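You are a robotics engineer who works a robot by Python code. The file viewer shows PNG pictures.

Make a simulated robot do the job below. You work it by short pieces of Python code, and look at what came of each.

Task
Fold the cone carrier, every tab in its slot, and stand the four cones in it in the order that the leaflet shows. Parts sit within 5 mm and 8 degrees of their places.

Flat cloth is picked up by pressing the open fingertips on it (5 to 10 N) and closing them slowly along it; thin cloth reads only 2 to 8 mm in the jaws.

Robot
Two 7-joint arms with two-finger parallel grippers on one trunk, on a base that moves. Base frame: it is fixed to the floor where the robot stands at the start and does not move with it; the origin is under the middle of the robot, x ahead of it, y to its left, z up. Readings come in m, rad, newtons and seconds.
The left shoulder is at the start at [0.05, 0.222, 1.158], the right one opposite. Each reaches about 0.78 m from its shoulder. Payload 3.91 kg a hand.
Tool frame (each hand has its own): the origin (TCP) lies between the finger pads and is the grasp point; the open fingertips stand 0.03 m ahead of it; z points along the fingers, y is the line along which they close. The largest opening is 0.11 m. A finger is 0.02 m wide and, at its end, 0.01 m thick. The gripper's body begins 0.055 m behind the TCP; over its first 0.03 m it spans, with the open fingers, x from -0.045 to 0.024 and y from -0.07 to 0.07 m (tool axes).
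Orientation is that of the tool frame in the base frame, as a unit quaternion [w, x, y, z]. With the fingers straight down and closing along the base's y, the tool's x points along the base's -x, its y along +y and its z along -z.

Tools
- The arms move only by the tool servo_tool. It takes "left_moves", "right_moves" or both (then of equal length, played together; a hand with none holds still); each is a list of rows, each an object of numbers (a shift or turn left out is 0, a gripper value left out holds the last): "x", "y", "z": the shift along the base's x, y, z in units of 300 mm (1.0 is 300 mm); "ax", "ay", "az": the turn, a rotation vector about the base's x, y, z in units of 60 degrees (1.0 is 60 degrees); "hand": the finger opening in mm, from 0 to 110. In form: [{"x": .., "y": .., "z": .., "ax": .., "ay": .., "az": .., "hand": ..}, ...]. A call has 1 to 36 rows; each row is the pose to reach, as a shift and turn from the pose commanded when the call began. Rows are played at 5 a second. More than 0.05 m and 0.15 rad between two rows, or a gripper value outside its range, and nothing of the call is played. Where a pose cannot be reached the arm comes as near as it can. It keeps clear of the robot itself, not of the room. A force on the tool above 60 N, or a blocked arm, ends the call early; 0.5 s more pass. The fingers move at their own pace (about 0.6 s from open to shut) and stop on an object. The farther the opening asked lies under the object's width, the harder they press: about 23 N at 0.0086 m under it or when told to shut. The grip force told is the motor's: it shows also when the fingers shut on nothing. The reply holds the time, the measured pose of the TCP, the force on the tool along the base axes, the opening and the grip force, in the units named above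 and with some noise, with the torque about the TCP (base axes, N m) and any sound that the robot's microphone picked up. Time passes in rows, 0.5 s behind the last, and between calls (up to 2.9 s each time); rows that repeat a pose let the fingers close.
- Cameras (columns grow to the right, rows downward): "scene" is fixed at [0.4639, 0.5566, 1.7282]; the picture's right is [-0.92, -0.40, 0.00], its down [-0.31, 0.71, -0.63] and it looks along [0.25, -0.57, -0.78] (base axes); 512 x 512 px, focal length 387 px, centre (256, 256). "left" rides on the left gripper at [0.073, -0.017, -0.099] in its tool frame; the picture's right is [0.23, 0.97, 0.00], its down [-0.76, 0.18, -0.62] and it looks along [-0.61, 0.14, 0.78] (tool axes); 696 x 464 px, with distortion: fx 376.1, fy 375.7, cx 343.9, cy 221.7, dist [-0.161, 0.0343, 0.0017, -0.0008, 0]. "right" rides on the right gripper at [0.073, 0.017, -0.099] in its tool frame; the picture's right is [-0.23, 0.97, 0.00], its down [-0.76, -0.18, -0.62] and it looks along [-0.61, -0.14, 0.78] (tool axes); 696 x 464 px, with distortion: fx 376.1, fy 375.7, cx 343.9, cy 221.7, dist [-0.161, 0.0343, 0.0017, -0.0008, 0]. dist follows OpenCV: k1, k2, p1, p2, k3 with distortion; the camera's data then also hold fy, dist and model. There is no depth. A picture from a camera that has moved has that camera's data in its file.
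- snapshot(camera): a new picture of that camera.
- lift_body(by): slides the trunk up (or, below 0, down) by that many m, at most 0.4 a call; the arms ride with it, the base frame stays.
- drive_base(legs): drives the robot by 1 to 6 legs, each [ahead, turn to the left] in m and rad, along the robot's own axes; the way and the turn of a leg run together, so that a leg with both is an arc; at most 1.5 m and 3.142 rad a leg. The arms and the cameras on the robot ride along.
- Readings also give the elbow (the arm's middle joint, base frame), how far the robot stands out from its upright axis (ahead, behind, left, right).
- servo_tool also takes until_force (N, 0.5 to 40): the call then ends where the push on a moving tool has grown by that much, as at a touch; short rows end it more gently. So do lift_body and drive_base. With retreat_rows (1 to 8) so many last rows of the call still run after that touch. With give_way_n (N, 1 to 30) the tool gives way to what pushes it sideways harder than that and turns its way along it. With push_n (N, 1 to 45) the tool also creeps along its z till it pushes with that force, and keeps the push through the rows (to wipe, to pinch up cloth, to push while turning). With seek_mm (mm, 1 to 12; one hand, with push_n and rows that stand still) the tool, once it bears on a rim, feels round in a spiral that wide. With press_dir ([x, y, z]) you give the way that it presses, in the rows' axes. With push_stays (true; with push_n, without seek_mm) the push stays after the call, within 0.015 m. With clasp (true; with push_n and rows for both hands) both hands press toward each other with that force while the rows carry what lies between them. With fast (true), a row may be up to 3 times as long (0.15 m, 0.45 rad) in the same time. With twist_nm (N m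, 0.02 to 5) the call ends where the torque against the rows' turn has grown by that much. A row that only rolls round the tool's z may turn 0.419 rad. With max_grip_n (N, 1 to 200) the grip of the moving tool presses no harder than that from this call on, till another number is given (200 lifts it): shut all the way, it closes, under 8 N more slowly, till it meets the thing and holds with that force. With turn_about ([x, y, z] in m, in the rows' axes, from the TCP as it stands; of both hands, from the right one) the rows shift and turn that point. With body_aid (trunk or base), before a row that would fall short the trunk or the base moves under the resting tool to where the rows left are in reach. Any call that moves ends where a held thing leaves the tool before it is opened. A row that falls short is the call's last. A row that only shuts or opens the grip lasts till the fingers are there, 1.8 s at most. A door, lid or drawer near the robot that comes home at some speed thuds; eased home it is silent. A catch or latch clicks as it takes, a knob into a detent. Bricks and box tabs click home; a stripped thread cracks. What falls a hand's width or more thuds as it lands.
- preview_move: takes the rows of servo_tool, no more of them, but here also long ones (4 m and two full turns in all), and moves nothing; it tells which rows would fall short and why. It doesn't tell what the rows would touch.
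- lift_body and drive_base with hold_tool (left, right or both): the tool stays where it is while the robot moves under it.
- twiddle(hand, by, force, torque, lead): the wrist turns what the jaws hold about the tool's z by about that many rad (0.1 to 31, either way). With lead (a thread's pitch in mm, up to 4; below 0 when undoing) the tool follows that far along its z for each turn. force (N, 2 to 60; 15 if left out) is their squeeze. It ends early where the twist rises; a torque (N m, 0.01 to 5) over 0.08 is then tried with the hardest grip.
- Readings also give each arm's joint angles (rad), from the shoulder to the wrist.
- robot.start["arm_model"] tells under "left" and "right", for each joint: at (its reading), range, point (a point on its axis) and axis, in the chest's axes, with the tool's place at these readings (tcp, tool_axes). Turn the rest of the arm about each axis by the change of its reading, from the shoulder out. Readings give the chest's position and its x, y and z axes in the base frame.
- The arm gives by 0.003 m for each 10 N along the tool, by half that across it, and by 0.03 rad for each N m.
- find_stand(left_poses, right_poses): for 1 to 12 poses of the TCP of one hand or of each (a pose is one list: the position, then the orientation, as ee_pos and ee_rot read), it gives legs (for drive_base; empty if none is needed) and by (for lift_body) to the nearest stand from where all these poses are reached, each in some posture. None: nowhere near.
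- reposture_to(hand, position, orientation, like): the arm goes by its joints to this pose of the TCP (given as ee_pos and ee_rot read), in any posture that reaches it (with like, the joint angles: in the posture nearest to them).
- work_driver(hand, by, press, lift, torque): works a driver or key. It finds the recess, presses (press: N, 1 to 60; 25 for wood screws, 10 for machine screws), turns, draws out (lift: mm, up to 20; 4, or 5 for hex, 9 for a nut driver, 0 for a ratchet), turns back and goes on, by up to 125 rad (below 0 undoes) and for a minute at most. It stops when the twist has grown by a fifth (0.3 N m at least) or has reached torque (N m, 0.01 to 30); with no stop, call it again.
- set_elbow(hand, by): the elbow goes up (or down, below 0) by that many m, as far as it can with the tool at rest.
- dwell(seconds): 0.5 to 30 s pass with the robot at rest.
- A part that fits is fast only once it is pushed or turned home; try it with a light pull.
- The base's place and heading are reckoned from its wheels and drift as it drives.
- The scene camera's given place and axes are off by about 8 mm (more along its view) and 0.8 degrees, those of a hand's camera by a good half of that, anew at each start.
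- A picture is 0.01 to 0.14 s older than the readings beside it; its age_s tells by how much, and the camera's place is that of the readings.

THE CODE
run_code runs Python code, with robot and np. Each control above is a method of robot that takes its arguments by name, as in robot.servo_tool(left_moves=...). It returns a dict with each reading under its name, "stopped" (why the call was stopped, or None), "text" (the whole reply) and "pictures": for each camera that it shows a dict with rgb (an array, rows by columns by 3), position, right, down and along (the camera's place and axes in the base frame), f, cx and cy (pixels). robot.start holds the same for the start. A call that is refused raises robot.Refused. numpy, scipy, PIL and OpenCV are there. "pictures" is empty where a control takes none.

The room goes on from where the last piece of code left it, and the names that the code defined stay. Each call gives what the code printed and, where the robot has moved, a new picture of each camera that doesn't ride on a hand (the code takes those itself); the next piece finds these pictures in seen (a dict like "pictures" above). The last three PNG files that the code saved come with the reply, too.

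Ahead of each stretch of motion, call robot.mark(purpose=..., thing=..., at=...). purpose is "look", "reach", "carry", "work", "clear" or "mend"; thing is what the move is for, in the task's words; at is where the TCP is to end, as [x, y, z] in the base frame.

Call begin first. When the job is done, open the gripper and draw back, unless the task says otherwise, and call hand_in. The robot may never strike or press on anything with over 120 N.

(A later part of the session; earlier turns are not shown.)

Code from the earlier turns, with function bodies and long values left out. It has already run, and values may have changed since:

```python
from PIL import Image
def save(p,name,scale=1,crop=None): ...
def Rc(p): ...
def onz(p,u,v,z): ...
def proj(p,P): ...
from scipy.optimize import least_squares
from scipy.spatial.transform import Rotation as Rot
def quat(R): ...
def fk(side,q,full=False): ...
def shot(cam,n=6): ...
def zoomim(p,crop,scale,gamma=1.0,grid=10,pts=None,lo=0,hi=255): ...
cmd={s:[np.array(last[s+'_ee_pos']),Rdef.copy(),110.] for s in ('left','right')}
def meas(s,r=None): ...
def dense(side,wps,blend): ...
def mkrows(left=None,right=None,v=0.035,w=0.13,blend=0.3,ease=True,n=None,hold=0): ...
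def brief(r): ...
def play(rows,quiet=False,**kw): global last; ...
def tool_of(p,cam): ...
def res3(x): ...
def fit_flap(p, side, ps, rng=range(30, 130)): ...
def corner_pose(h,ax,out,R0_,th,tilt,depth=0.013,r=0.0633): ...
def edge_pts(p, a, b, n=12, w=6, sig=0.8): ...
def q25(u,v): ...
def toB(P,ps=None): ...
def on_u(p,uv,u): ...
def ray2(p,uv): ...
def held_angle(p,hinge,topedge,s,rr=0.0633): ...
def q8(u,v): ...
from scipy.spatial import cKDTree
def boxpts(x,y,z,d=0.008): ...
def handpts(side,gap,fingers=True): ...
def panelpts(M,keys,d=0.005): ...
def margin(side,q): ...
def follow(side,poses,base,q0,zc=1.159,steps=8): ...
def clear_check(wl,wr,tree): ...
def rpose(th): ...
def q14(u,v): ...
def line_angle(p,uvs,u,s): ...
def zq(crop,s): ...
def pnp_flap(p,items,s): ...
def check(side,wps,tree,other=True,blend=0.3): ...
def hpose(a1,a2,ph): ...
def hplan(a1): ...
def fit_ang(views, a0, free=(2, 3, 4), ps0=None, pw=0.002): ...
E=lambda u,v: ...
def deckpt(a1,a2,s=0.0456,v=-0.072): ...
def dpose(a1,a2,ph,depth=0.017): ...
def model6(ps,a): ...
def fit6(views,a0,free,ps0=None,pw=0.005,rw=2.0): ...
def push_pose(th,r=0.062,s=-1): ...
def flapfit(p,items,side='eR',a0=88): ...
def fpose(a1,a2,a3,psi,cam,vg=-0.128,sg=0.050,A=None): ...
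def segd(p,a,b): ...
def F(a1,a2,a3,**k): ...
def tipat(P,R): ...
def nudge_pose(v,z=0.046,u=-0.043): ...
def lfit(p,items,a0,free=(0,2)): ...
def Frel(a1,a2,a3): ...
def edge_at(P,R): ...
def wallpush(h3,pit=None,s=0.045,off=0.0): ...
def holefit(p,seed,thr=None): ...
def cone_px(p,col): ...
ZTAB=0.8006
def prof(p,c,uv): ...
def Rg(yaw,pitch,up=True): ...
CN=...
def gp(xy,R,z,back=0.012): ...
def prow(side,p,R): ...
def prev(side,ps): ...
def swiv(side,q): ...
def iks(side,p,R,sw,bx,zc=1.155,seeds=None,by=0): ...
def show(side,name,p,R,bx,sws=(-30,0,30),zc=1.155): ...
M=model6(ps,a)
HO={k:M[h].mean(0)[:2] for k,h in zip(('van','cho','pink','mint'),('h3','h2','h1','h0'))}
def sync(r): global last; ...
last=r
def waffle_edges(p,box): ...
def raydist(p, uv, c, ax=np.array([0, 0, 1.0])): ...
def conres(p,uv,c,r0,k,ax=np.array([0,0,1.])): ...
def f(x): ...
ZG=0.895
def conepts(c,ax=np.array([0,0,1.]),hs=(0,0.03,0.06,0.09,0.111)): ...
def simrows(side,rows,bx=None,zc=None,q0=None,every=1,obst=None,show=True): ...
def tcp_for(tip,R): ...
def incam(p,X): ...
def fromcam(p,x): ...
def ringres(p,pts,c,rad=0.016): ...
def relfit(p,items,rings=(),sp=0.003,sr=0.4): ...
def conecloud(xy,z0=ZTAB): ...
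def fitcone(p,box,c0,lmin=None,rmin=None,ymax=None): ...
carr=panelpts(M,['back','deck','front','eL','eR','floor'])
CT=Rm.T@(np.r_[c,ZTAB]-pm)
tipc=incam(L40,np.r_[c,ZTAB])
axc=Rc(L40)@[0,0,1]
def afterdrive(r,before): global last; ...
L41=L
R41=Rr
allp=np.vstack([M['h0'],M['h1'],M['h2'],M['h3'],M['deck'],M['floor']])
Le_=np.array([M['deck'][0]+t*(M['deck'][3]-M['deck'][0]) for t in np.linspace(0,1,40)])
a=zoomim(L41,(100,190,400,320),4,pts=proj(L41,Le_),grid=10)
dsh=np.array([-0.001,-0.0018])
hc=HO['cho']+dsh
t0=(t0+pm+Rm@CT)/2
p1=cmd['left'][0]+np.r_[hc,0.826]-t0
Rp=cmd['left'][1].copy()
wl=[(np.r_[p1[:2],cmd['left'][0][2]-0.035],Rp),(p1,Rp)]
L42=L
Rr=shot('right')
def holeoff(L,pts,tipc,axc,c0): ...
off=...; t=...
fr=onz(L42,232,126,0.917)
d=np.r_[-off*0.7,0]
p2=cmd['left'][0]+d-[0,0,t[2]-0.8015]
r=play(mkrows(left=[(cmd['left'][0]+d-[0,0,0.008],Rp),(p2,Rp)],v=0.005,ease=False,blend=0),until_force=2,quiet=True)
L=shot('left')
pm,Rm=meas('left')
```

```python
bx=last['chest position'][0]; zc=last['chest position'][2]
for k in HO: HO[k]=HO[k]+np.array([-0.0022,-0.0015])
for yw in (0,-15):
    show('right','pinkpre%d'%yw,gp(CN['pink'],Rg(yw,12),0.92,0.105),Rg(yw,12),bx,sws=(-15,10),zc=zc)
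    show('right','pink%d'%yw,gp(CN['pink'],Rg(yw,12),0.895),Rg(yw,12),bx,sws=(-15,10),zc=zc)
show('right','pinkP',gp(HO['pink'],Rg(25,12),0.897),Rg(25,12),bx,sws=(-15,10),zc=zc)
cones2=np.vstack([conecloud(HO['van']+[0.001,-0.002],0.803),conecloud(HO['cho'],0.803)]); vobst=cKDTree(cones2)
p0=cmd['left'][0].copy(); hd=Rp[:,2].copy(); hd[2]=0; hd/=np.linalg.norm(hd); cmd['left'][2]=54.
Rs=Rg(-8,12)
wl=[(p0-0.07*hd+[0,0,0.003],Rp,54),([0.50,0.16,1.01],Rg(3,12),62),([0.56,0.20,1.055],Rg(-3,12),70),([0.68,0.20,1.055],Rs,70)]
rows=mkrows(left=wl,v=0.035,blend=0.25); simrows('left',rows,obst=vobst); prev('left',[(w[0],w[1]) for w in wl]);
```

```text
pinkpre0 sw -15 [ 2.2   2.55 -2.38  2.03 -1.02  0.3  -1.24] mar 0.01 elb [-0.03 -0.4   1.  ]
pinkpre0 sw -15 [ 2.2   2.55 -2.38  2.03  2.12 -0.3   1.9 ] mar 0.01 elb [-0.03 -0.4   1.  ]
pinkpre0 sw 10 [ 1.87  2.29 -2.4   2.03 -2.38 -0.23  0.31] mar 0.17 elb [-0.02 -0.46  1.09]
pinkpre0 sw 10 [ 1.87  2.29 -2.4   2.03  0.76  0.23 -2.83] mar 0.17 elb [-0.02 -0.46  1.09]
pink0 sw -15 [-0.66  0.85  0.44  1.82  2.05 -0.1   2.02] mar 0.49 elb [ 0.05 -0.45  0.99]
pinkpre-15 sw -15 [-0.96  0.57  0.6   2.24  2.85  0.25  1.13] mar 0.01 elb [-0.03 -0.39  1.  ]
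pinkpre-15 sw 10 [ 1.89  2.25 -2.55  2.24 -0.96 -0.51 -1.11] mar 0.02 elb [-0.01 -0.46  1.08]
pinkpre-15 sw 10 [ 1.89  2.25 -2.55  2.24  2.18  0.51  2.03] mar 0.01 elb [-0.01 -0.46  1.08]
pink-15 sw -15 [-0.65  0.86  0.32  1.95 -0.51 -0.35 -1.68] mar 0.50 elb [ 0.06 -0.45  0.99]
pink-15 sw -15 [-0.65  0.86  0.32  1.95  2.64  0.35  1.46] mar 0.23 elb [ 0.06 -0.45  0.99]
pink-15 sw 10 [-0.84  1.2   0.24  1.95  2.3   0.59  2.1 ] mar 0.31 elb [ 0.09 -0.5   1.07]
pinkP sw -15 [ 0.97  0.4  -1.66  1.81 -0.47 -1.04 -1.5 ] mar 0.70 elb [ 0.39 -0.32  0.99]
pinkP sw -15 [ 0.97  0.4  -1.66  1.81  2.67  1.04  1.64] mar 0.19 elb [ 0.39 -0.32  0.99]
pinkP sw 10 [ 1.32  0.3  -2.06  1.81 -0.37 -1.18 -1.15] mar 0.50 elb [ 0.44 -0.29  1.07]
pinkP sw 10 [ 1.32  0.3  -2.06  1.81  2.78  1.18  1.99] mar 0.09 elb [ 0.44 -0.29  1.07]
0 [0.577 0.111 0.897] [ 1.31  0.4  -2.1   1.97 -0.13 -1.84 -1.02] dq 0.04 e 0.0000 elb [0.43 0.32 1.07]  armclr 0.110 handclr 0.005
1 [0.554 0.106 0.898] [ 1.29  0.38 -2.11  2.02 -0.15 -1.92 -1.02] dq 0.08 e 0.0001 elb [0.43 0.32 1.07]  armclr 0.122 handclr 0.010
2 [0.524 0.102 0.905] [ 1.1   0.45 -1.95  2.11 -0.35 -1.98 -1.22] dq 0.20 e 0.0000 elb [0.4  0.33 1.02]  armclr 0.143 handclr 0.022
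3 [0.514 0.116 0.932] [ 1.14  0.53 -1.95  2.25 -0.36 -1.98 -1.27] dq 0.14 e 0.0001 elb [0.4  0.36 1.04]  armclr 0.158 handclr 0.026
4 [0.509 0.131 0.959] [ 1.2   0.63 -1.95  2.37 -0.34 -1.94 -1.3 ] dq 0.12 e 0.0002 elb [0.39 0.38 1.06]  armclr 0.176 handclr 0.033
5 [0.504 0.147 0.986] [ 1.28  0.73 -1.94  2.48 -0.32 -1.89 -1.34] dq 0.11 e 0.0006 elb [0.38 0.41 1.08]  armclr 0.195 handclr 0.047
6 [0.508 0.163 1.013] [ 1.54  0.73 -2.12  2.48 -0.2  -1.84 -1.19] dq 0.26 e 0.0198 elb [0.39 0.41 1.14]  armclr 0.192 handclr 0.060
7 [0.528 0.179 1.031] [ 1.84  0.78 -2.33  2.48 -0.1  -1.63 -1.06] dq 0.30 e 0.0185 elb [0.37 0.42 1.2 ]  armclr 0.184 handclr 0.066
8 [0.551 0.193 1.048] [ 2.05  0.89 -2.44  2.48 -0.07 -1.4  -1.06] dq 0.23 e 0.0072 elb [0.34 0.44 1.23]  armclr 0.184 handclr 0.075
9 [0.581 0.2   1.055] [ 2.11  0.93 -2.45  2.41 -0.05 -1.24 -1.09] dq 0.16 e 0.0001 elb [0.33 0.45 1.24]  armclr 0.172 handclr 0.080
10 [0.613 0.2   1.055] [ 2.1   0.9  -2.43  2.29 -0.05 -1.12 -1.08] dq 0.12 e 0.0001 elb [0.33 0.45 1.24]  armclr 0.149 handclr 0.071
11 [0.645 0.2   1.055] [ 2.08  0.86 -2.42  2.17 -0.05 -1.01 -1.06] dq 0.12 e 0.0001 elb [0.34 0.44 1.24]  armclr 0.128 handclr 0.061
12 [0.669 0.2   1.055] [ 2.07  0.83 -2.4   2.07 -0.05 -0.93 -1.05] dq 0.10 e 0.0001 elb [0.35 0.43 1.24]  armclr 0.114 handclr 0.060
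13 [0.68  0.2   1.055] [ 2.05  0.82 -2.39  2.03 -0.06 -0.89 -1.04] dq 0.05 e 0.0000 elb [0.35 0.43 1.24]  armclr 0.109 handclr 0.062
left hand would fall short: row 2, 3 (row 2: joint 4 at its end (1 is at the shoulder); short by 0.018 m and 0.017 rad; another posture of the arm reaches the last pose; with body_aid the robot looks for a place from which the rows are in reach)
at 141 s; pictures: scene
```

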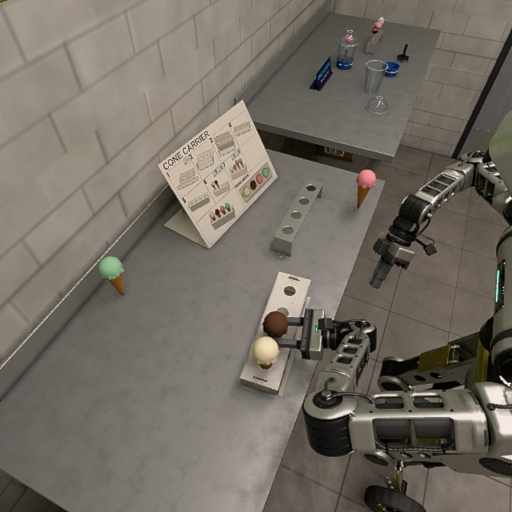

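```python
wl=[(p0-0.064*hd+[0,0,0.003],Rg(9,12),54),([0.53,0.108,1.01],Rg(5,8),62),([0.60,0.14,1.055],Rg(0,10),70),([0.68,0.18,1.055],Rs,70)]
rows=mkrows(left=wl,v=0.035,blend=0.25); simrows('left',rows,obst=vobst); prev('left',[(w[0],w[1]) for w in wl]);
for yw in (-35,-50):
    show('right','pinkpre%d'%yw,gp(CN['pink'],Rg(yw,12),0.92,0.105),Rg(yw,12),bx,sws=(0,20),zc=zc)
    show('right','pink%d'%yw,gp(CN['pink'],Rg(yw,12),0.895),Rg(yw,12),bx,sws=(0,20),zc=zc)
```

```text
0 [0.577 0.111 0.897] [ 1.31  0.41 -2.11  1.97 -0.14 -1.83 -1.02] dq 0.03 e 0.0000 elb [0.43 0.32 1.07]  armclr 0.111 handclr 0.005
1 [0.552 0.105 0.899] [ 1.3   0.4  -2.13  2.05 -0.17 -1.89 -1.02] dq 0.07 e 0.0001 elb [0.42 0.32 1.07]  armclr 0.124 handclr 0.010
2 [0.528 0.101 0.914] [ 1.31  0.4  -2.15  2.15 -0.2  -1.96 -1.04] dq 0.11 e 0.0001 elb [0.43 0.32 1.07]  armclr 0.138 handclr 0.018
3 [0.528 0.103 0.947] [ 1.38  0.43 -2.13  2.24 -0.18 -1.98 -1.08] dq 0.09 e 0.0001 elb [0.43 0.33 1.09]  armclr 0.149 handclr 0.023
4 [0.529 0.106 0.98 ] [ 1.46  0.47 -2.1   2.32 -0.15 -1.97 -1.12] dq 0.08 e 0.0001 elb [0.43 0.34 1.11]  armclr 0.162 handclr 0.033
5 [0.538 0.111 1.011] [ 1.54  0.53 -2.06  2.37 -0.11 -1.91 -1.17] dq 0.08 e 0.0002 elb [0.42 0.36 1.14]  armclr 0.175 handclr 0.049
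6 [0.562 0.123 1.031] [ 1.62  0.63 -2.04  2.36 -0.06 -1.75 -1.2 ] dq 0.17 e 0.0000 elb [0.41 0.38 1.16]  armclr 0.174 handclr 0.056
7 [0.588 0.135 1.047] [ 1.7   0.72 -2.02  2.32 -0.01 -1.57 -1.24] dq 0.18 e 0.0000 elb [0.39 0.4  1.18]  armclr 0.163 handclr 0.072
8 [0.617 0.149 1.055] [ 1.74  0.8  -2.02  2.25  0.01 -1.37 -1.27] dq 0.20 e 0.0000 elb [0.38 0.42 1.18]  armclr 0.143 handclr 0.066
9 [0.647 0.164 1.055] [ 1.77  0.85 -2.03  2.15  0.01 -1.16 -1.29] dq 0.21 e 0.0000 elb [0.36 0.43 1.19]  armclr 0.123 handclr 0.059
10 [0.67  0.175 1.055] [ 1.78  0.88 -2.04  2.07  0.01 -1.01 -1.31] dq 0.15 e 0.0001 elb [0.36 0.44 1.19]  armclr 0.110 handclr 0.059
11 [0.68  0.18  1.055] [ 1.78  0.89 -2.04  2.02  0.01 -0.94 -1.31] dq 0.07 e 0.0000 elb [0.36 0.44 1.19]  armclr 0.106 handclr 0.060
every row is in reach
pinkpre-35 sw 0 [-0.83  1.1   0.08  2.36 -0.68 -1.25 -1.36] mar 0.15 elb [ 0.07 -0.49  1.05]
pinkpre-35 sw 0 [-0.83  1.1   0.08  2.36  2.46  1.25  1.78] mar 0.15 elb [ 0.07 -0.49  1.05]
pinkpre-35 sw 20 [-0.85  1.41 -0.04  2.36 -0.62 -1.45 -1.09] mar 0.15 elb [ 0.14 -0.52  1.11]
pinkpre-35 sw 20 [-0.84  1.41 -0.05  2.36  2.52  1.45  2.05] mar 0.15 elb [ 0.14 -0.52  1.11]
pink-35 sw 0 [-0.42  1.18 -0.16  2.03 -0.56 -1.08 -1.3 ] mar 0.49 elb [ 0.13 -0.5   1.04]
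pink-35 sw 0 [-0.42  1.18 -0.16  2.03  2.58  1.08  1.84] mar 0.28 elb [ 0.13 -0.5   1.04]
pink-35 sw 20 [ 0.15  1.44 -0.9   2.03 -0.49 -1.23 -1.02] mar 0.49 elb [ 0.18 -0.52  1.1 ]
pink-35 sw 20 [ 0.15  1.44 -0.91  2.03  2.65  1.23  2.12] mar 0.21 elb [ 0.18 -0.52  1.1 ]
pinkpre-50 sw 0 [ 0.24  1.25 -0.98  2.3  -0.45 -1.83 -1.22] mar 0.17 elb [ 0.19 -0.5   1.05]
pinkpre-50 sw 0 [ 0.24  1.25 -0.99  2.3   2.69  1.84  1.92] mar 0.17 elb [ 0.19 -0.5   1.05]
pinkpre-50 sw 20 [ 1.27  1.25 -2.13  2.3  -0.21 -1.94 -0.9 ] mar 0.07 elb [ 0.26 -0.5   1.11]
pink-50 sw 0 [ 0.1   1.21 -0.7   1.99 -0.41 -1.48 -1.25] mar 0.52 elb [ 0.18 -0.5   1.04]
pink-50 sw 0 [ 0.11  1.21 -0.7   1.99  2.73  1.48  1.89] mar 0.13 elb [ 0.18 -0.5   1.04]
pink-50 sw 20 [ 1.03  1.31 -1.78  1.99 -0.24 -1.57 -0.97] mar 0.43 elb [ 0.24 -0.51  1.1 ]
at 141 s; pictures: scene
```

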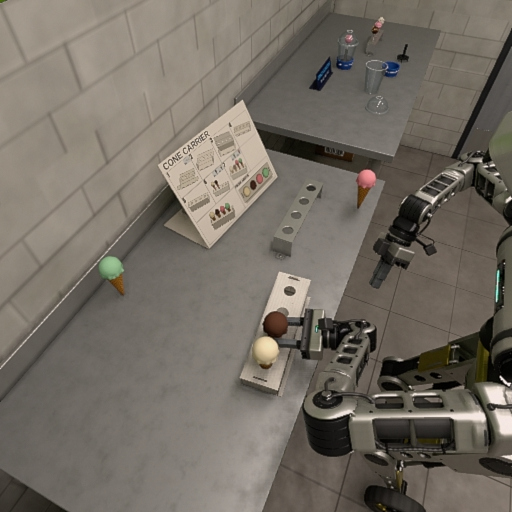

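```python
Rk=Rg(-44,12); pkp=gp(CN['pink'],Rk,0.925,0.11)
qk=iks('right',pkp,Rk,12,bx,zc,seeds=[[0.5,1.3,-1.3,2.3,-0.4,-1.7,-1.1]])[0]; print(np.round(qk,2),pkp)
qr=np.array(last['right_joint angles']); ch=np.array(last['chest position'])
tabl=np.array([(x,y,ZTAB) for x in np.arange(0.478,0.7,0.01) for y in np.arange(-0.62,0.3,0.01)])
ob2=cKDTree(np.vstack([carr,cones2,conecloud(CN['pink']),tabl]))
for t in np.linspace(0,1,11):
    p,R,P,A=fk('right',qr+(qk-qr)*t,True); p=p+ch; W=handpts('right',70)@R.T+p; print(round(t,1),np.round(p,3),np.round(R[:,2],2),'clr %.3f'%ob2.query(W)[0].min(),'minz %.3f'%W[:,2].min(),'wrist',np.round(P[5]+ch,2),'to trunk axis %.3f'%np.linalg.norm(W[:,:2]-ch[:2],axis=1).min())
```

```text
[ 0.29  1.39 -1.13  2.37 -0.46 -1.75 -1.12] [ 0.4529 -0.4166  0.925 ]
0.0 [ 0.41  -0.126  0.925] [ 0.14  0.56 -0.82] clr 0.091 minz 0.878 wrist [ 0.38 -0.23  1.08] to trunk axis 0.250
0.1 [ 0.404 -0.093  0.945] [ 0.12  0.76 -0.64] clr 0.109 minz 0.892 wrist [ 0.38 -0.24  1.07] to trunk axis 0.222
0.2 [ 0.411 -0.073  0.973] [ 0.18  0.89 -0.43] clr 0.131 minz 0.920 wrist [ 0.38 -0.24  1.05] to trunk axis 0.217
0.3 [ 0.431 -0.071  1.   ] [ 0.31  0.93 -0.22] clr 0.142 minz 0.937 wrist [ 0.37 -0.25  1.04] to trunk axis 0.229
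0.4 [ 0.46  -0.087  1.019] [ 0.49  0.87 -0.05] clr 0.145 minz 0.940 wrist [ 0.37 -0.25  1.03] to trunk axis 0.253
0.5 [ 0.492 -0.121  1.026] [0.69 0.72 0.05] clr 0.145 minz 0.941 wrist [ 0.36 -0.26  1.02] to trunk axis 0.283
0.6 [ 0.519 -0.17   1.018] [0.87 0.49 0.07] clr 0.139 minz 0.937 wrist [ 0.35 -0.26  1.01] to trunk axis 0.287
0.7 [ 0.532 -0.23   0.998] [0.98 0.21 0.02] clr 0.135 minz 0.934 wrist [ 0.35 -0.27  0.99] to trunk axis 0.284
0.8 [ 0.526 -0.296  0.971] [ 0.99 -0.1  -0.07] clr 0.117 minz 0.923 wrist [ 0.34 -0.28  0.98] to trunk axis 0.289
0.9 [ 0.499 -0.36   0.944] [ 0.9  -0.41 -0.16] clr 0.054 minz 0.907 wrist [ 0.33 -0.28  0.97] to trunk axis 0.286
1.0 [ 0.453 -0.417  0.925] [ 0.7  -0.68 -0.21] clr 0.056 minz 0.892 wrist [ 0.32 -0.29  0.96] to trunk axis 0.293
at 141 s; pictures: none, as the robot has not moved
```

```python
pr0,Rr0=fk('right',qr)
def rwp(t,h):
    p,R=fk('right',qr+(qk-qr)*t); return (cmd['right'][0]+p-pr0,R@Rr0.T@cmd['right'][1],h)
wl=[(p0-0.064*hd+[0,0,0.003],Rg(9,12),54),([0.53,0.11,1.01],Rg(3,8),62),([0.60,0.14,1.055],Rg(-1,10),70),([0.68,0.18,1.055],Rs,70)]
wr=[rwp(0,4),rwp(0.04,25),rwp(0.14,50),rwp(0.22,70)]
rows=mkrows(left=wl,right=wr,v=0.032,blend=0.22)
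rows['left_moves']=[{'hand':54}]+rows['left_moves']; rows['right_moves']=[{}]+rows['right_moves']
simrows('left',rows,obst=vobst,every=1); simrows('right',rows,obst=ob2,every=4)
robot.mark(purpose='clear',thing='chocolate cone',at=[0.68,0.18,1.055])
r=play(rows)
S=shot('scene'); save(S,'s.png',5,crop=(210,250,360,410))
```

```text
0 [0.588 0.114 0.897] [ 1.32  0.41 -2.1   1.94 -0.13 -1.8  -1.02] dq 0.00 e 0.0000 elb [0.43 0.32 1.07]  armclr 0.104 handclr 0.005
1 [0.577 0.111 0.897] [ 1.31  0.41 -2.11  1.97 -0.14 -1.83 -1.02] dq 0.03 e 0.0000 elb [0.43 0.32 1.07]  armclr 0.111 handclr 0.005
2 [0.555 0.106 0.899] [ 1.3   0.4  -2.13  2.04 -0.17 -1.88 -1.02] dq 0.07 e 0.0001 elb [0.42 0.32 1.07]  armclr 0.123 handclr 0.009
3 [0.529 0.1   0.908] [ 1.3   0.39 -2.15  2.14 -0.2  -1.96 -1.03] dq 0.10 e 0.0001 elb [0.43 0.32 1.07]  armclr 0.137 handclr 0.017
4 [0.527 0.103 0.938] [ 1.37  0.43 -2.14  2.23 -0.19 -1.96 -1.07] dq 0.09 e 0.0001 elb [0.43 0.33 1.09]  armclr 0.147 handclr 0.022
5 [0.528 0.106 0.969] [ 1.44  0.47 -2.12  2.3  -0.18 -1.95 -1.11] dq 0.08 e 0.0001 elb [0.43 0.34 1.11]  armclr 0.159 handclr 0.027
6 [0.531 0.11  1.   ] [ 1.52  0.52 -2.1   2.37 -0.15 -1.92 -1.15] dq 0.08 e 0.0001 elb [0.42 0.36 1.13]  armclr 0.173 handclr 0.044
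7 [0.549 0.118 1.022] [ 1.6   0.6  -2.07  2.38 -0.1  -1.8  -1.18] dq 0.12 e 0.0002 elb [0.41 0.38 1.15]  armclr 0.178 handclr 0.052
8 [0.571 0.128 1.037] [ 1.67  0.68 -2.05  2.36 -0.05 -1.65 -1.21] dq 0.15 e 0.0002 elb [0.4  0.4  1.17]  armclr 0.170 handclr 0.061
9 [0.595 0.138 1.05 ] [ 1.73  0.75 -2.03  2.31 -0.   -1.5  -1.24] dq 0.15 e 0.0002 elb [0.39 0.41 1.18]  armclr 0.159 handclr 0.073
10 [0.622 0.151 1.055] [ 1.76  0.81 -2.04  2.24  0.01 -1.31 -1.26] dq 0.18 e 0.0002 elb [0.37 0.42 1.19]  armclr 0.140 handclr 0.064
11 [0.65  0.165 1.055] [ 1.78  0.85 -2.05  2.14  0.01 -1.13 -1.28] dq 0.18 e 0.0002 elb [0.36 0.43 1.19]  armclr 0.121 handclr 0.059
12 [0.67  0.175 1.055] [ 1.79  0.88 -2.05  2.06  0.01 -1.   -1.29] dq 0.13 e 0.0001 elb [0.36 0.44 1.19]  armclr 0.110 handclr 0.059
13 [0.68  0.18  1.055] [ 1.8   0.88 -2.06  2.02  0.01 -0.94 -1.3 ] dq 0.06 e 0.0000 elb [0.36 0.44 1.19]  armclr 0.106 handclr 0.060
0 [ 0.41  -0.126  0.925] [ 0.73  1.15 -0.99  2.44 -1.82  1.08 -2.45] dq 0.01 e 0.0000 elb [ 0.26 -0.49  1.06]  armclr 0.200 handclr 0.111
4 [ 0.409 -0.121  0.927] [ 0.72  1.15 -0.98  2.44 -1.8   1.04 -2.44] dq 0.03 e 0.0000 elb [ 0.25 -0.49  1.06]  armclr 0.200 handclr 0.112
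8 [ 0.406 -0.095  0.947] [ 0.63  1.17 -0.94  2.43 -1.67  0.83 -2.34] dq 0.08 e 0.0001 elb [ 0.24 -0.49  1.06]  armclr 0.200 handclr 0.120
12 [ 0.413 -0.073  0.976] [ 0.52  1.18 -0.89  2.42 -1.53  0.54 -2.19] dq 0.05 e 0.0000 elb [ 0.23 -0.49  1.05]  armclr 0.201 handclr 0.135
13 [ 0.414 -0.072  0.979] [ 0.51  1.18 -0.88  2.42 -1.52  0.51 -2.18] dq 0.03 e 0.0000 elb [ 0.23 -0.49  1.05]  armclr 0.201 handclr 0.136
stopped: None
t: 144.8
left_ee_pos: [0.6797, 0.1799, 1.0551]
left_ee_rot: [0.046, 0.776, -0.053, 0.627]
left_contact_force: [-0.2, 0.4, -0.1]
left_moment: [-0.01, -0.01, 0.01]
left_finger_gap: 0.0698
left_gripper_force: 0.1
left_joint angles: [1.707, 0.911, -1.951, 2.028, 0.01, -0.934, -1.368]
right_ee_pos: [0.4157, -0.0712, 0.9793]
right_ee_rot: [0.071, 0.077, 0.828, 0.55]
right_contact_force: [0.2, -0.3, 0.6]
right_moment: [0.0, 0.01, 0.01]
right_finger_gap: 0.0704
right_gripper_force: 0.0
right_joint angles: [0.501, 1.178, -0.885, 2.428, -1.564, 0.501, -2.14]
left joints allow a turn about the tool's z of: [2.094, -6.283]
right joints allow a turn about the tool's z of: [5.061, -0.873]
chest position: [0.1085, 0.0003, 1.1559]
left meas-cmd mm [-0.3 -0.1  0.1] deg [-0.3  0.1 -0. ]
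right meas-cmd mm [1.5 0.3 0.1] deg [ 0.   0.1 -0.9]
at 145 s; pictures: scene, s.png
```

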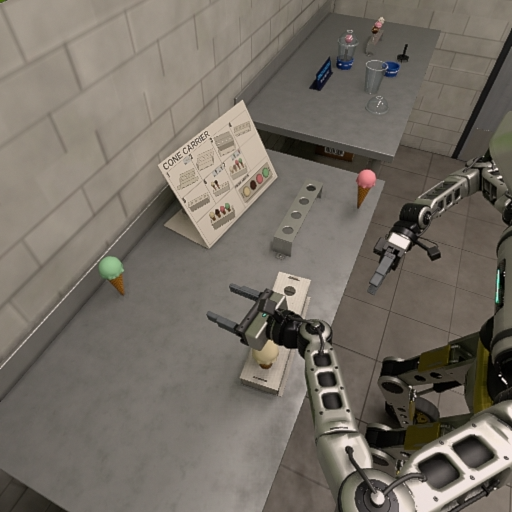

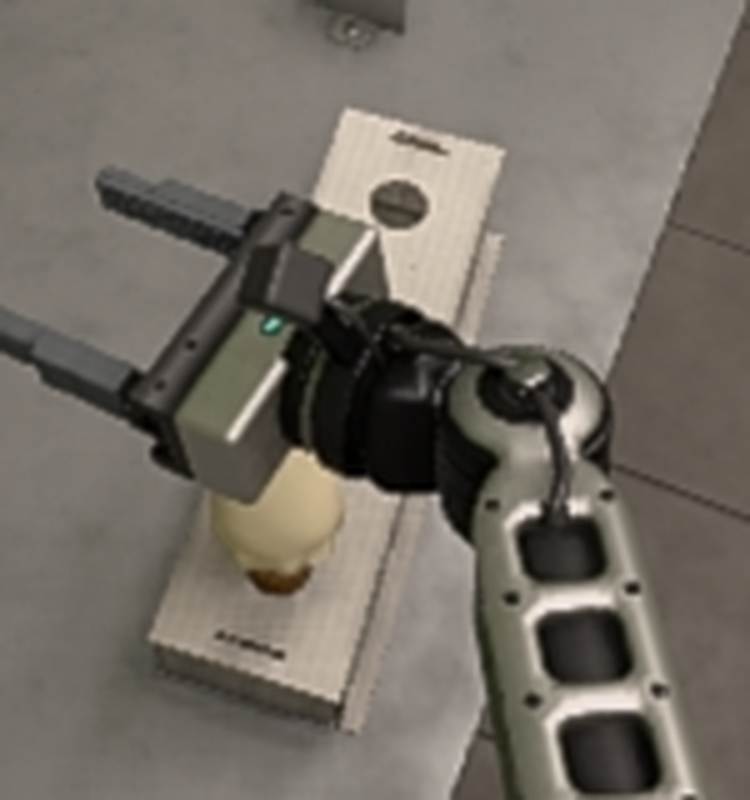

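```python
qr=np.array(last['right_joint angles']); ch=np.array(last['chest position'])
cl=[]
for t in np.linspace(0,1,21):
    p,R=fk('right',qr+(qk-qr)*t); cl.append(ob2.query(handpts('right',70)@R.T+p+ch)[0].min())
print(np.round(cl,3)); assert min(cl)>0.035
robot.mark(purpose='reach',thing='strawberry (pink) cone',at=[float(x) for x in pkp])
r=robot.reposture_to(hand='right',position=[float(x) for x in pkp],orientation=[float(x) for x in quat(Rk)],like=[float(x) for x in qk])
last=r; brief(r); print(meas('right')[0]-pkp, np.degrees(Rot.from_matrix(meas('right')[1]@Rk.T).as_rotvec()))
cmd['right'][0],cmd['right'][1]=pkp.copy(),Rk.copy()
Rr=shot('right'); R44=Rr
Image.fromarray(zoomim(Rr,(150,0,550,380),2.6,pts=proj(Rr,conepts(np.r_[CN['pink'],ZTAB])),grid=20)).save('r.png')
```

```text
[0.136 0.142 0.143 0.144 0.146 0.147 0.148 0.148 0.147 0.143 0.141 0.142 0.139 0.135 0.129 0.118 0.093 0.066 0.048 0.045 0.056]
stopped: None
t: 148.3
left_ee_pos: [0.6794, 0.1799, 1.0549]
left_ee_rot: [0.046, 0.776, -0.053, 0.627]
left_contact_force: [0.9, 0.2, -0.3]
left_moment: [0.0, 0.0, -0.02]
left_finger_gap: 0.0698
left_gripper_force: 0.1
left_joint angles: [1.717, 0.911, -1.95, 2.032, 0.024, -0.935, -1.377]
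right_ee_pos: [0.4524, -0.416, 0.9244]
right_ee_rot: [0.235, 0.721, -0.292, 0.583]
right_contact_force: [-1.3, 0.5, -0.2]
right_moment: [0.01, 0.0, 0.0]
right_finger_gap: 0.0704
right_gripper_force: 0.0
right_joint angles: [0.25, 1.391, -1.082, 2.377, -0.463, -1.749, -1.126]
chest position: [0.1081, -0.0009, 1.152]
[-0.0005  0.0006 -0.0006] [ 0.1488  0.0219 -0.021 ]
at 148 s; pictures: scene, r.png
```

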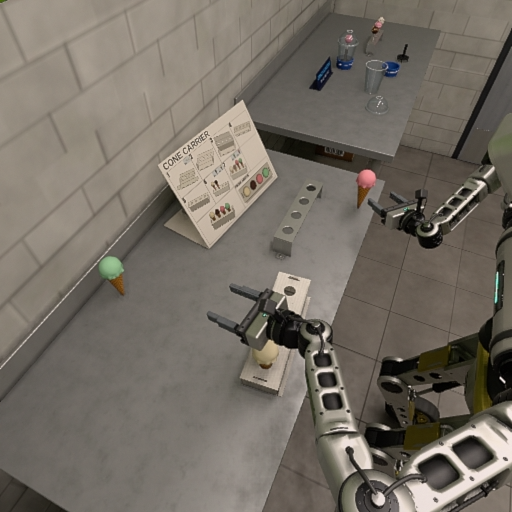

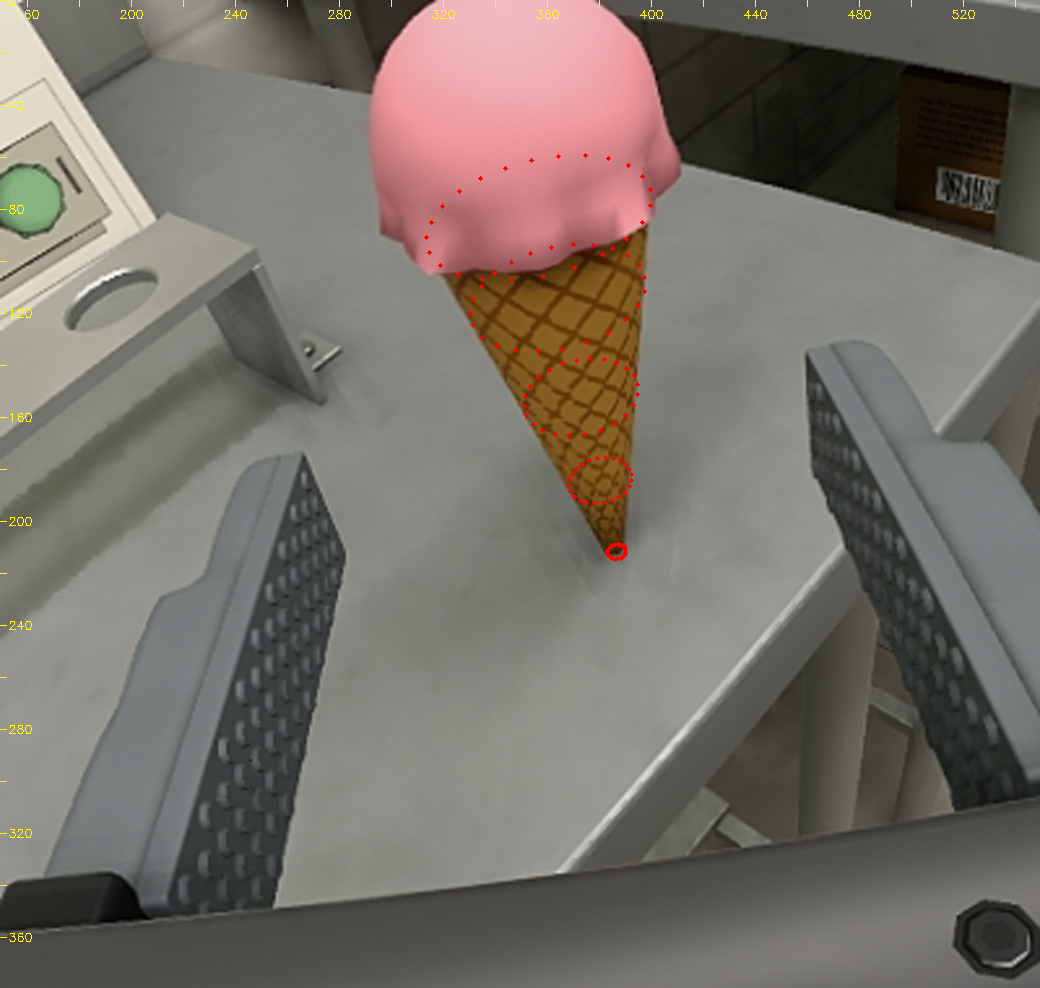

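```python
c,s,Le,Re=fitcone(R44,(315,108,402,218),CN['pink'],lmin=110,rmin=110); print('pink',c,s,onz(R44,386.5,214.5,ZTAB))
pc,Rcam=tool_of(R44['raw'],'right'); print('pic pose - meas',1000*(pc-meas('right')[0]))
assert np.linalg.norm(c-CN['pink'])<0.005; CN['pink']=c
pg=gp(CN['pink'],Rk,ZG)
wr=[(gp(CN['pink'],Rk,ZG+0.002,0.062),Rk,60),(pg,Rk,58)]
rows=mkrows(right=wr,v=0.02,blend=0.25); simrows('right',rows,obst=ob2,every=2)
robot.mark(purpose='reach',thing='strawberry (pink) cone',at=[float(x) for x in pg])
r=play(rows,quiet=True); print(r['stopped'])
Rr=shot('right'); R45=Rr
pm,Rm=meas('right')
Image.fromarray(zoomim(Rr,(150,0,550,380),2.6,pts=proj(Rr,conepts(np.r_[CN['pink'],ZTAB])),grid=20)).save('r.png')
```

```text
pink [ 0.5328 -0.4933] 0.20608791248601324 [ 0.5302 -0.4908  0.8006]
pic pose - meas [ 1.3868 -0.8137  0.4231]
0 [ 0.457 -0.42   0.922] [ 0.25  1.39 -1.08  2.36 -0.46 -1.73 -1.12] dq 0.02 e 0.0000 elb [ 0.19 -0.51  1.09]  armclr 0.169 handclr 0.051
2 [ 0.475 -0.438  0.907] [ 0.27  1.38 -1.07  2.25 -0.44 -1.64 -1.1 ] dq 0.06 e 0.0000 elb [ 0.19 -0.51  1.08]  armclr 0.145 handclr 0.026
4 [ 0.498 -0.46   0.896] [ 0.29  1.36 -1.05  2.13 -0.42 -1.53 -1.09] dq 0.06 e 0.0000 elb [ 0.19 -0.51  1.08]  armclr 0.122 handclr 0.012
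6 [ 0.52  -0.481  0.895] [ 0.33  1.36 -1.03  2.04 -0.39 -1.43 -1.1 ] dq 0.04 e 0.0000 elb [ 0.19 -0.51  1.08]  armclr 0.108 handclr 0.007
7 [ 0.524 -0.485  0.895] [ 0.33  1.36 -1.03  2.02 -0.39 -1.41 -1.1 ] dq 0.02 e 0.0000 elb [ 0.19 -0.51  1.08]  armclr 0.105 handclr 0.007
left meas-cmd mm [-0.6 -0.1 -0.1] deg [-0.2 -0.   0. ]
right meas-cmd mm [-1.2  1.8 -0.1] deg [-0.1 -0.2  0.2]
None
at 151 s; pictures: scene, r.png
```

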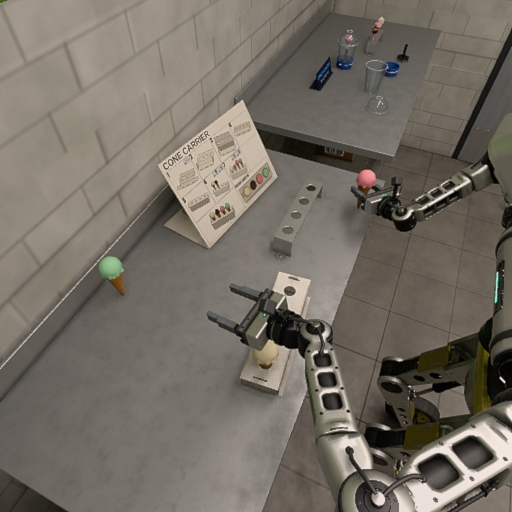

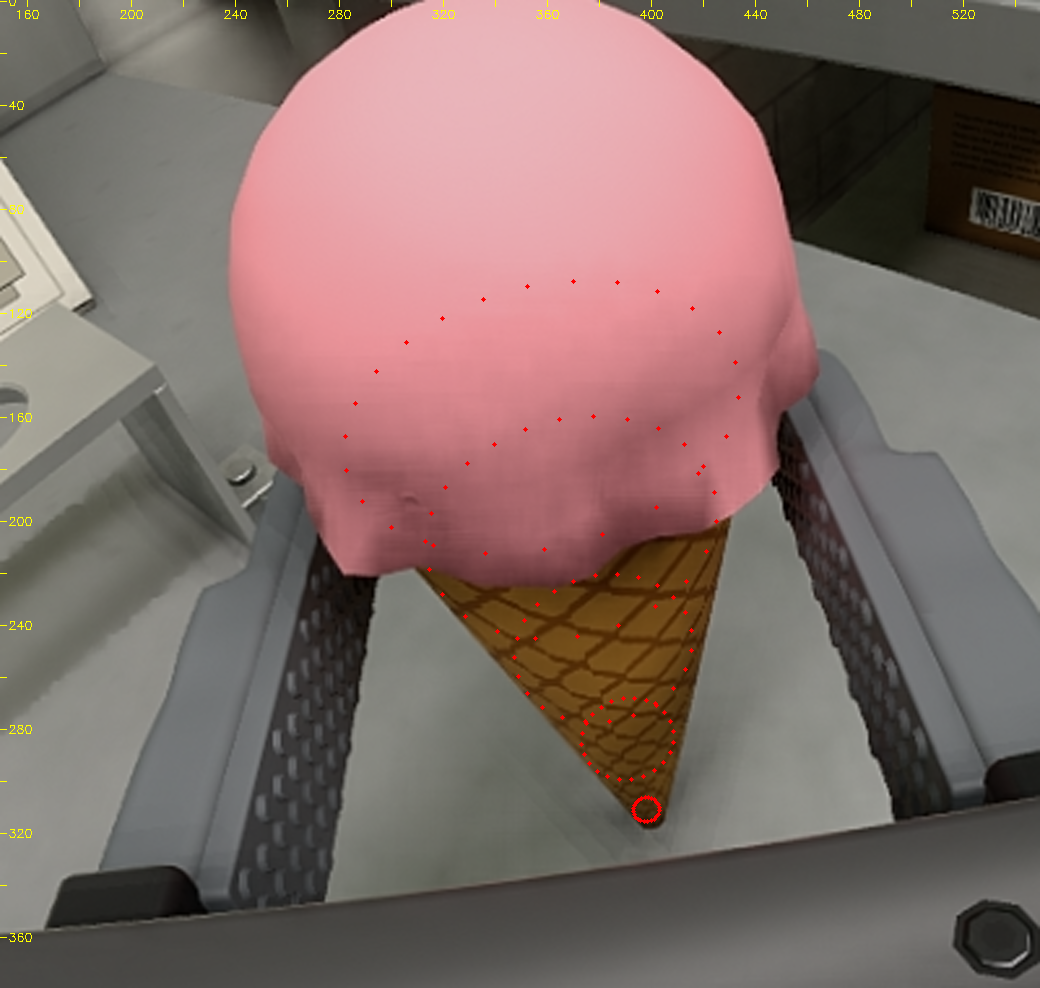

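```python
c,s,Le,Re=fitcone(R45,(318,228,432,322),CN['pink'],lmin=230,rmin=230); print('pink',c,s)
pc,Rcam=tool_of(R45['raw'],'right'); ct=Rcam.T@(np.r_[c,ZTAB]-pc); print('tip in tool',ct, 'meas',Rm.T@(np.r_[c,ZTAB]-pm))
assert abs(ct[1])<0.002
r=play({'right_moves':[{'hand':0}]},quiet=True,max_grip_n=5); print(r['stopped'],r['right_finger_gap'],r['right_gripper_force'],r.get('heard'))
Rr=shot('right'); R46=Rr
Image.fromarray(zoomim(Rr,(150,0,550,380),2.6,pts=proj(Rr,conepts(np.r_[c,ZTAB])),grid=20)).save('r.png')
```

```text
pink [ 0.5305 -0.4924] 0.12857095148769931
tip in tool [-0.0901  0.0012  0.0308] meas [-0.0899  0.0016  0.0309]
left meas-cmd mm [-0.6 -0.1 -0.1] deg [-0.2 -0.   0. ]
right meas-cmd mm [-1.3  1.9 -0.2] deg [-0.1 -0.1  0.2]
None 0.044 5.9 None
at 152 s; pictures: scene, r.png
```

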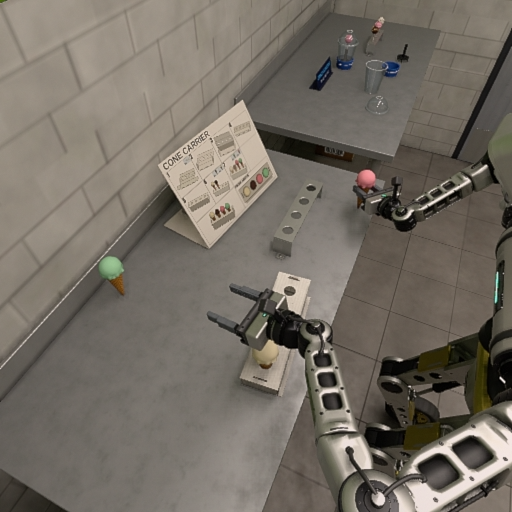

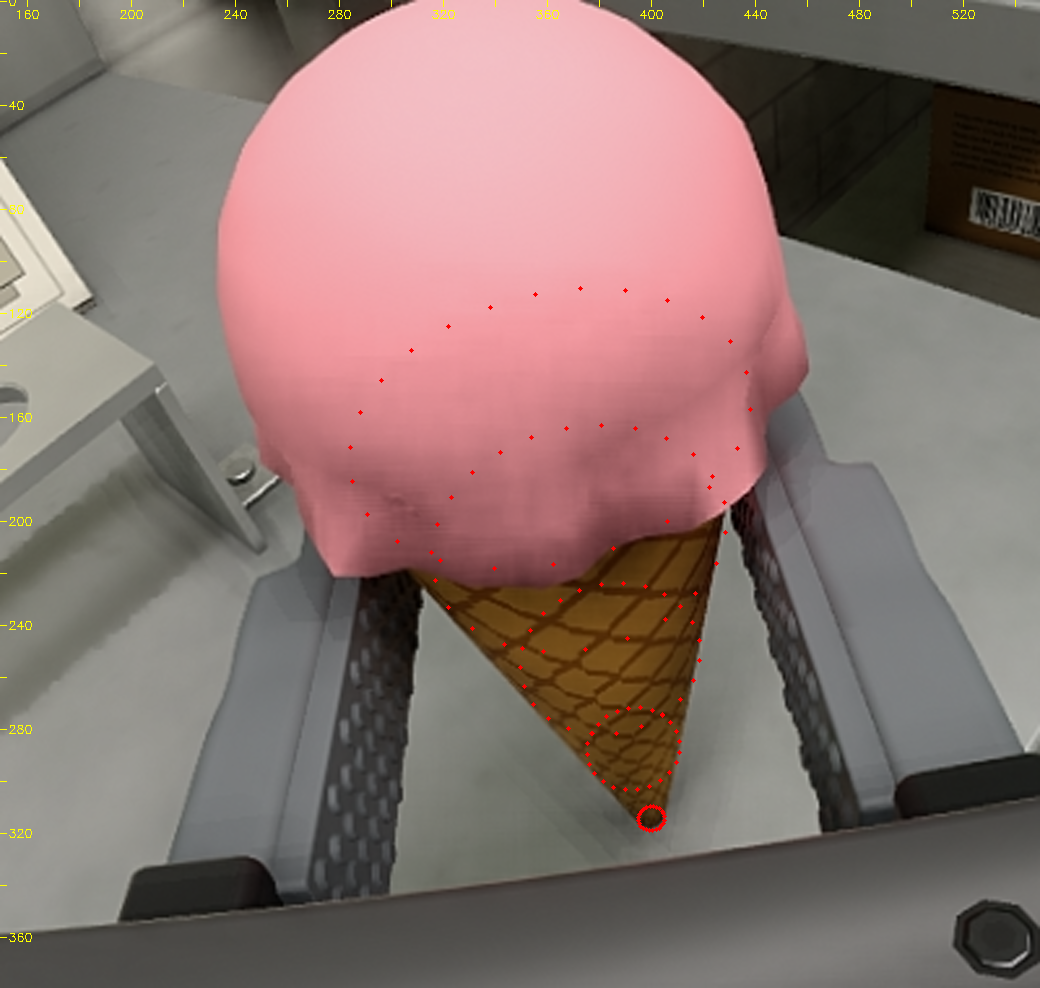

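```python
CN['pink']=c
ax=np.array([0,0,1.])-0.012*Rm[:,1]; ax/=np.linalg.norm(ax)
CT=Rm.T@(np.r_[c,ZTAB]-pm); CA=Rm.T@ax; tipc=incam(R46,np.r_[c,ZTAB]); axc=Rc(R46)@ax
Rp=Rg(25,12); ph=tcp_for([*HO['pink'],0.882],Rp); p0=cmd['right'][0].copy()
wr=[(p0+[0.002,0.012,0.045],Rg(-41,12)),([0.575,-0.30,0.995],Rg(-15,12)),([0.592,-0.04,0.995],Rg(18,12)),(ph,Rp)]
rack=boxpts((0.65,0.73),(-0.56,-0.18),(0.80,0.87),0.01)
lh=handpts('left',70)@cmd['left'][1].T+cmd['left'][0]
ob3=cKDTree(np.vstack([carr,cones2,rack,lh]))
rows=mkrows(right=wr,v=0.036,blend=0.38); q=simrows('right',rows,obst=ob3,every=1)
X=dense('right',wr,0.38); cl=[]
for a in X[::8]:
    R=Rot.from_rotvec(a[3:6]).as_matrix()@cmd['right'][1]; t=a[:3]+R@CT; cl.append(ob3.query(conecloud(t[:2],t[2]))[0].min())
print(np.round(np.array(cl)*1000))
prev('right',[(w[0],w[1]) for w in wr]+[(ph-[0,0,0.08],Rp),(ph-[0.06,0.03,0.08],Rp)]);
```

```text
0 [ 0.525 -0.482  0.907] [ 0.34  1.38 -1.01  2.06 -0.37 -1.41 -1.12] dq 0.03 e 0.0000 elb [ 0.19 -0.51  1.09]  armclr 0.217 handclr 0.087
1 [ 0.527 -0.472  0.931] [ 0.36  1.43 -0.99  2.13 -0.33 -1.4  -1.16] dq 0.07 e 0.0001 elb [ 0.19 -0.52  1.1 ]  armclr 0.227 handclr 0.094
2 [ 0.535 -0.443  0.948] [ 0.39  1.42 -0.98  2.2  -0.33 -1.39 -1.23] dq 0.07 e 0.0001 elb [ 0.19 -0.51  1.1 ]  armclr 0.235 handclr 0.098
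3 [ 0.544 -0.411  0.96 ] [ 0.42  1.38 -0.97  2.25 -0.33 -1.38 -1.31] dq 0.08 e 0.0001 elb [ 0.2  -0.51  1.09]  armclr 0.240 handclr 0.100
4 [ 0.553 -0.378  0.97 ] [ 0.45  1.33 -0.96  2.29 -0.32 -1.36 -1.39] dq 0.08 e 0.0001 elb [ 0.21 -0.51  1.08]  armclr 0.243 handclr 0.103
5 [ 0.562 -0.346  0.98 ] [ 0.49  1.27 -0.96  2.32 -0.31 -1.34 -1.48] dq 0.09 e 0.0001 elb [ 0.22 -0.5   1.07]  armclr 0.246 handclr 0.108
6 [ 0.569 -0.312  0.987] [ 0.53  1.21 -0.97  2.33 -0.3  -1.33 -1.56] dq 0.08 e 0.0001 elb [ 0.23 -0.5   1.05]  armclr 0.246 handclr 0.112
7 [ 0.574 -0.277  0.992] [ 0.57  1.13 -0.99  2.34 -0.3  -1.31 -1.64] dq 0.08 e 0.0001 elb [ 0.24 -0.48  1.04]  armclr 0.237 handclr 0.115
8 [ 0.578 -0.242  0.994] [ 0.6   1.05 -1.01  2.35 -0.3  -1.3  -1.7 ] dq 0.08 e 0.0001 elb [ 0.26 -0.47  1.02]  armclr 0.227 handclr 0.116
9 [ 0.581 -0.207  0.995] [ 0.63  0.97 -1.04  2.34 -0.3  -1.29 -1.76] dq 0.08 e 0.0001 elb [ 0.27 -0.46  1.01]  armclr 0.218 handclr 0.117
10 [ 0.583 -0.172  0.995] [ 0.66  0.88 -1.08  2.32 -0.29 -1.27 -1.81] dq 0.08 e 0.0001 elb [ 0.29 -0.44  1.  ]  armclr 0.208 handclr 0.114
11 [ 0.586 -0.137  0.995] [ 0.69  0.8  -1.11  2.29 -0.29 -1.25 -1.86] dq 0.08 e 0.0001 elb [ 0.31 -0.42  0.99]  armclr 0.199 handclr 0.111
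12 [ 0.588 -0.102  0.995] [ 0.72  0.72 -1.14  2.25 -0.28 -1.22 -1.9 ] dq 0.08 e 0.0001 elb [ 0.32 -0.41  0.98]  armclr 0.191 handclr 0.105
13 [ 0.59  -0.067  0.994] [ 0.75  0.64 -1.17  2.21 -0.27 -1.19 -1.93] dq 0.08 e 0.0001 elb [ 0.33 -0.39  0.98]  armclr 0.183 handclr 0.105
14 [ 0.592 -0.031  0.991] [ 0.78  0.56 -1.2   2.15 -0.26 -1.15 -1.95] dq 0.08 e 0.0001 elb [ 0.35 -0.36  0.97]  armclr 0.176 handclr 0.087
15 [0.594 0.003 0.985] [ 0.8   0.47 -1.23  2.07 -0.26 -1.11 -1.97] dq 0.09 e 0.0001 elb [ 0.36 -0.34  0.97]  armclr 0.165 handclr 0.052
16 [0.596 0.029 0.979] [ 0.81  0.41 -1.26  2.01 -0.27 -1.08 -1.97] dq 0.06 e 0.0001 elb [ 0.36 -0.32  0.96]  armclr 0.157 handclr 0.027
17 [0.596 0.041 0.976] [ 0.81  0.38 -1.27  1.98 -0.28 -1.07 -1.97] dq 0.03 e 0.0000 elb [ 0.37 -0.31  0.96]  armclr 0.151 handclr 0.015
[ 97. 100. 102. 103. 104. 105. 105. 103. 101.  98.  93.  88.  82.  77.  73.  69.  67.  64.  62.  62.  54.  35.  26.  31.  29.  27.  25.  22.  20.
  17.  15.]
every row is in reach
at 152 s; pictures: scene
```

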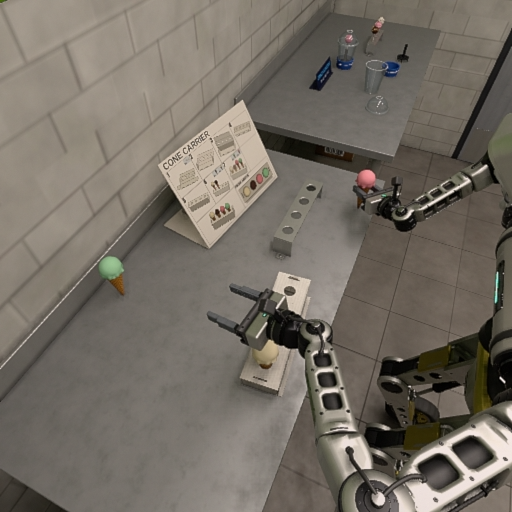

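```python
Rp=Rg(14,12); ph=tcp_for([*HO['pink'],0.882],Rp)
wr=[(p0+[0.002,0.012,0.045],Rg(-42,12)),([0.575,-0.30,0.995],Rg(-20,12)),([0.592,-0.04,0.995],Rg(8,12)),(ph,Rp)]
rows=mkrows(right=wr,v=0.036,blend=0.38); q=simrows('right',rows,obst=ob3,every=4)
robot.mark(purpose='carry',thing='strawberry (pink) cone',at=[float(x) for x in tcp_for([*HO['pink'],0.803],Rp)])
r=play(rows,quiet=True); print(r['stopped'],r['right_finger_gap'],r.get('heard'),r['right_joint angles'])
Rr=shot('right'); R47=Rr; pm,Rm=meas('right')
dM=np.r_[HO['pink']-M['h1'].mean(0)[:2],0]
allp=np.vstack([M['h0'],M['h1'],M['h2'],M['h3'],M['deck']])+dM
Image.fromarray(zoomim(Rr,(100,60,600,380),2.5,pts=proj(Rr,np.vstack([allp,conepts(fromcam(Rr,tipc),Rc(Rr).T@axc,hs=(0,0.06))])),grid=20)).save('r.png')
print(fromcam(Rr,tipc),pm+Rm@CT,HO['pink'])
```

```text
0 [ 0.525 -0.482  0.907] [ 0.34  1.38 -1.01  2.06 -0.37 -1.42 -1.12] dq 0.03 e 0.0000 elb [ 0.19 -0.51  1.09]  armclr 0.216 handclr 0.087
4 [ 0.553 -0.378  0.97 ] [ 0.47  1.29 -0.96  2.28 -0.32 -1.44 -1.42] dq 0.09 e 0.0001 elb [ 0.21 -0.5   1.07]  armclr 0.239 handclr 0.103
8 [ 0.578 -0.241  0.994] [ 0.63  0.96 -1.03  2.33 -0.33 -1.46 -1.72] dq 0.09 e 0.0001 elb [ 0.27 -0.46  1.01]  armclr 0.216 handclr 0.115
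12 [ 0.588 -0.1    0.995] [ 0.73  0.61 -1.17  2.22 -0.36 -1.43 -1.88] dq 0.09 e 0.0001 elb [ 0.33 -0.38  0.97]  armclr 0.189 handclr 0.105
16 [0.595 0.031 0.979] [ 0.8   0.29 -1.28  1.97 -0.39 -1.32 -1.92] dq 0.07 e 0.0001 elb [ 0.37 -0.29  0.95]  armclr 0.127 handclr 0.029
17 [0.596 0.043 0.976] [ 0.8   0.26 -1.29  1.93 -0.39 -1.3  -1.91] dq 0.03 e 0.0000 elb [ 0.37 -0.28  0.95]  armclr 0.119 handclr 0.017
left meas-cmd mm [-0.5 -0.3 -0.1] deg [-0.3 -0.  -0. ]
right meas-cmd mm [-2.1  2.   1.5] deg [-0.3  0.1 -0.2]
None 0.0438 None [0.803, 0.255, -1.3, 1.932, -0.4, -1.314, -1.913]
[0.6055 0.046  0.8838] [0.6051 0.0458 0.8834] [0.6073 0.0443]
at 156 s; pictures: scene, r.png
```

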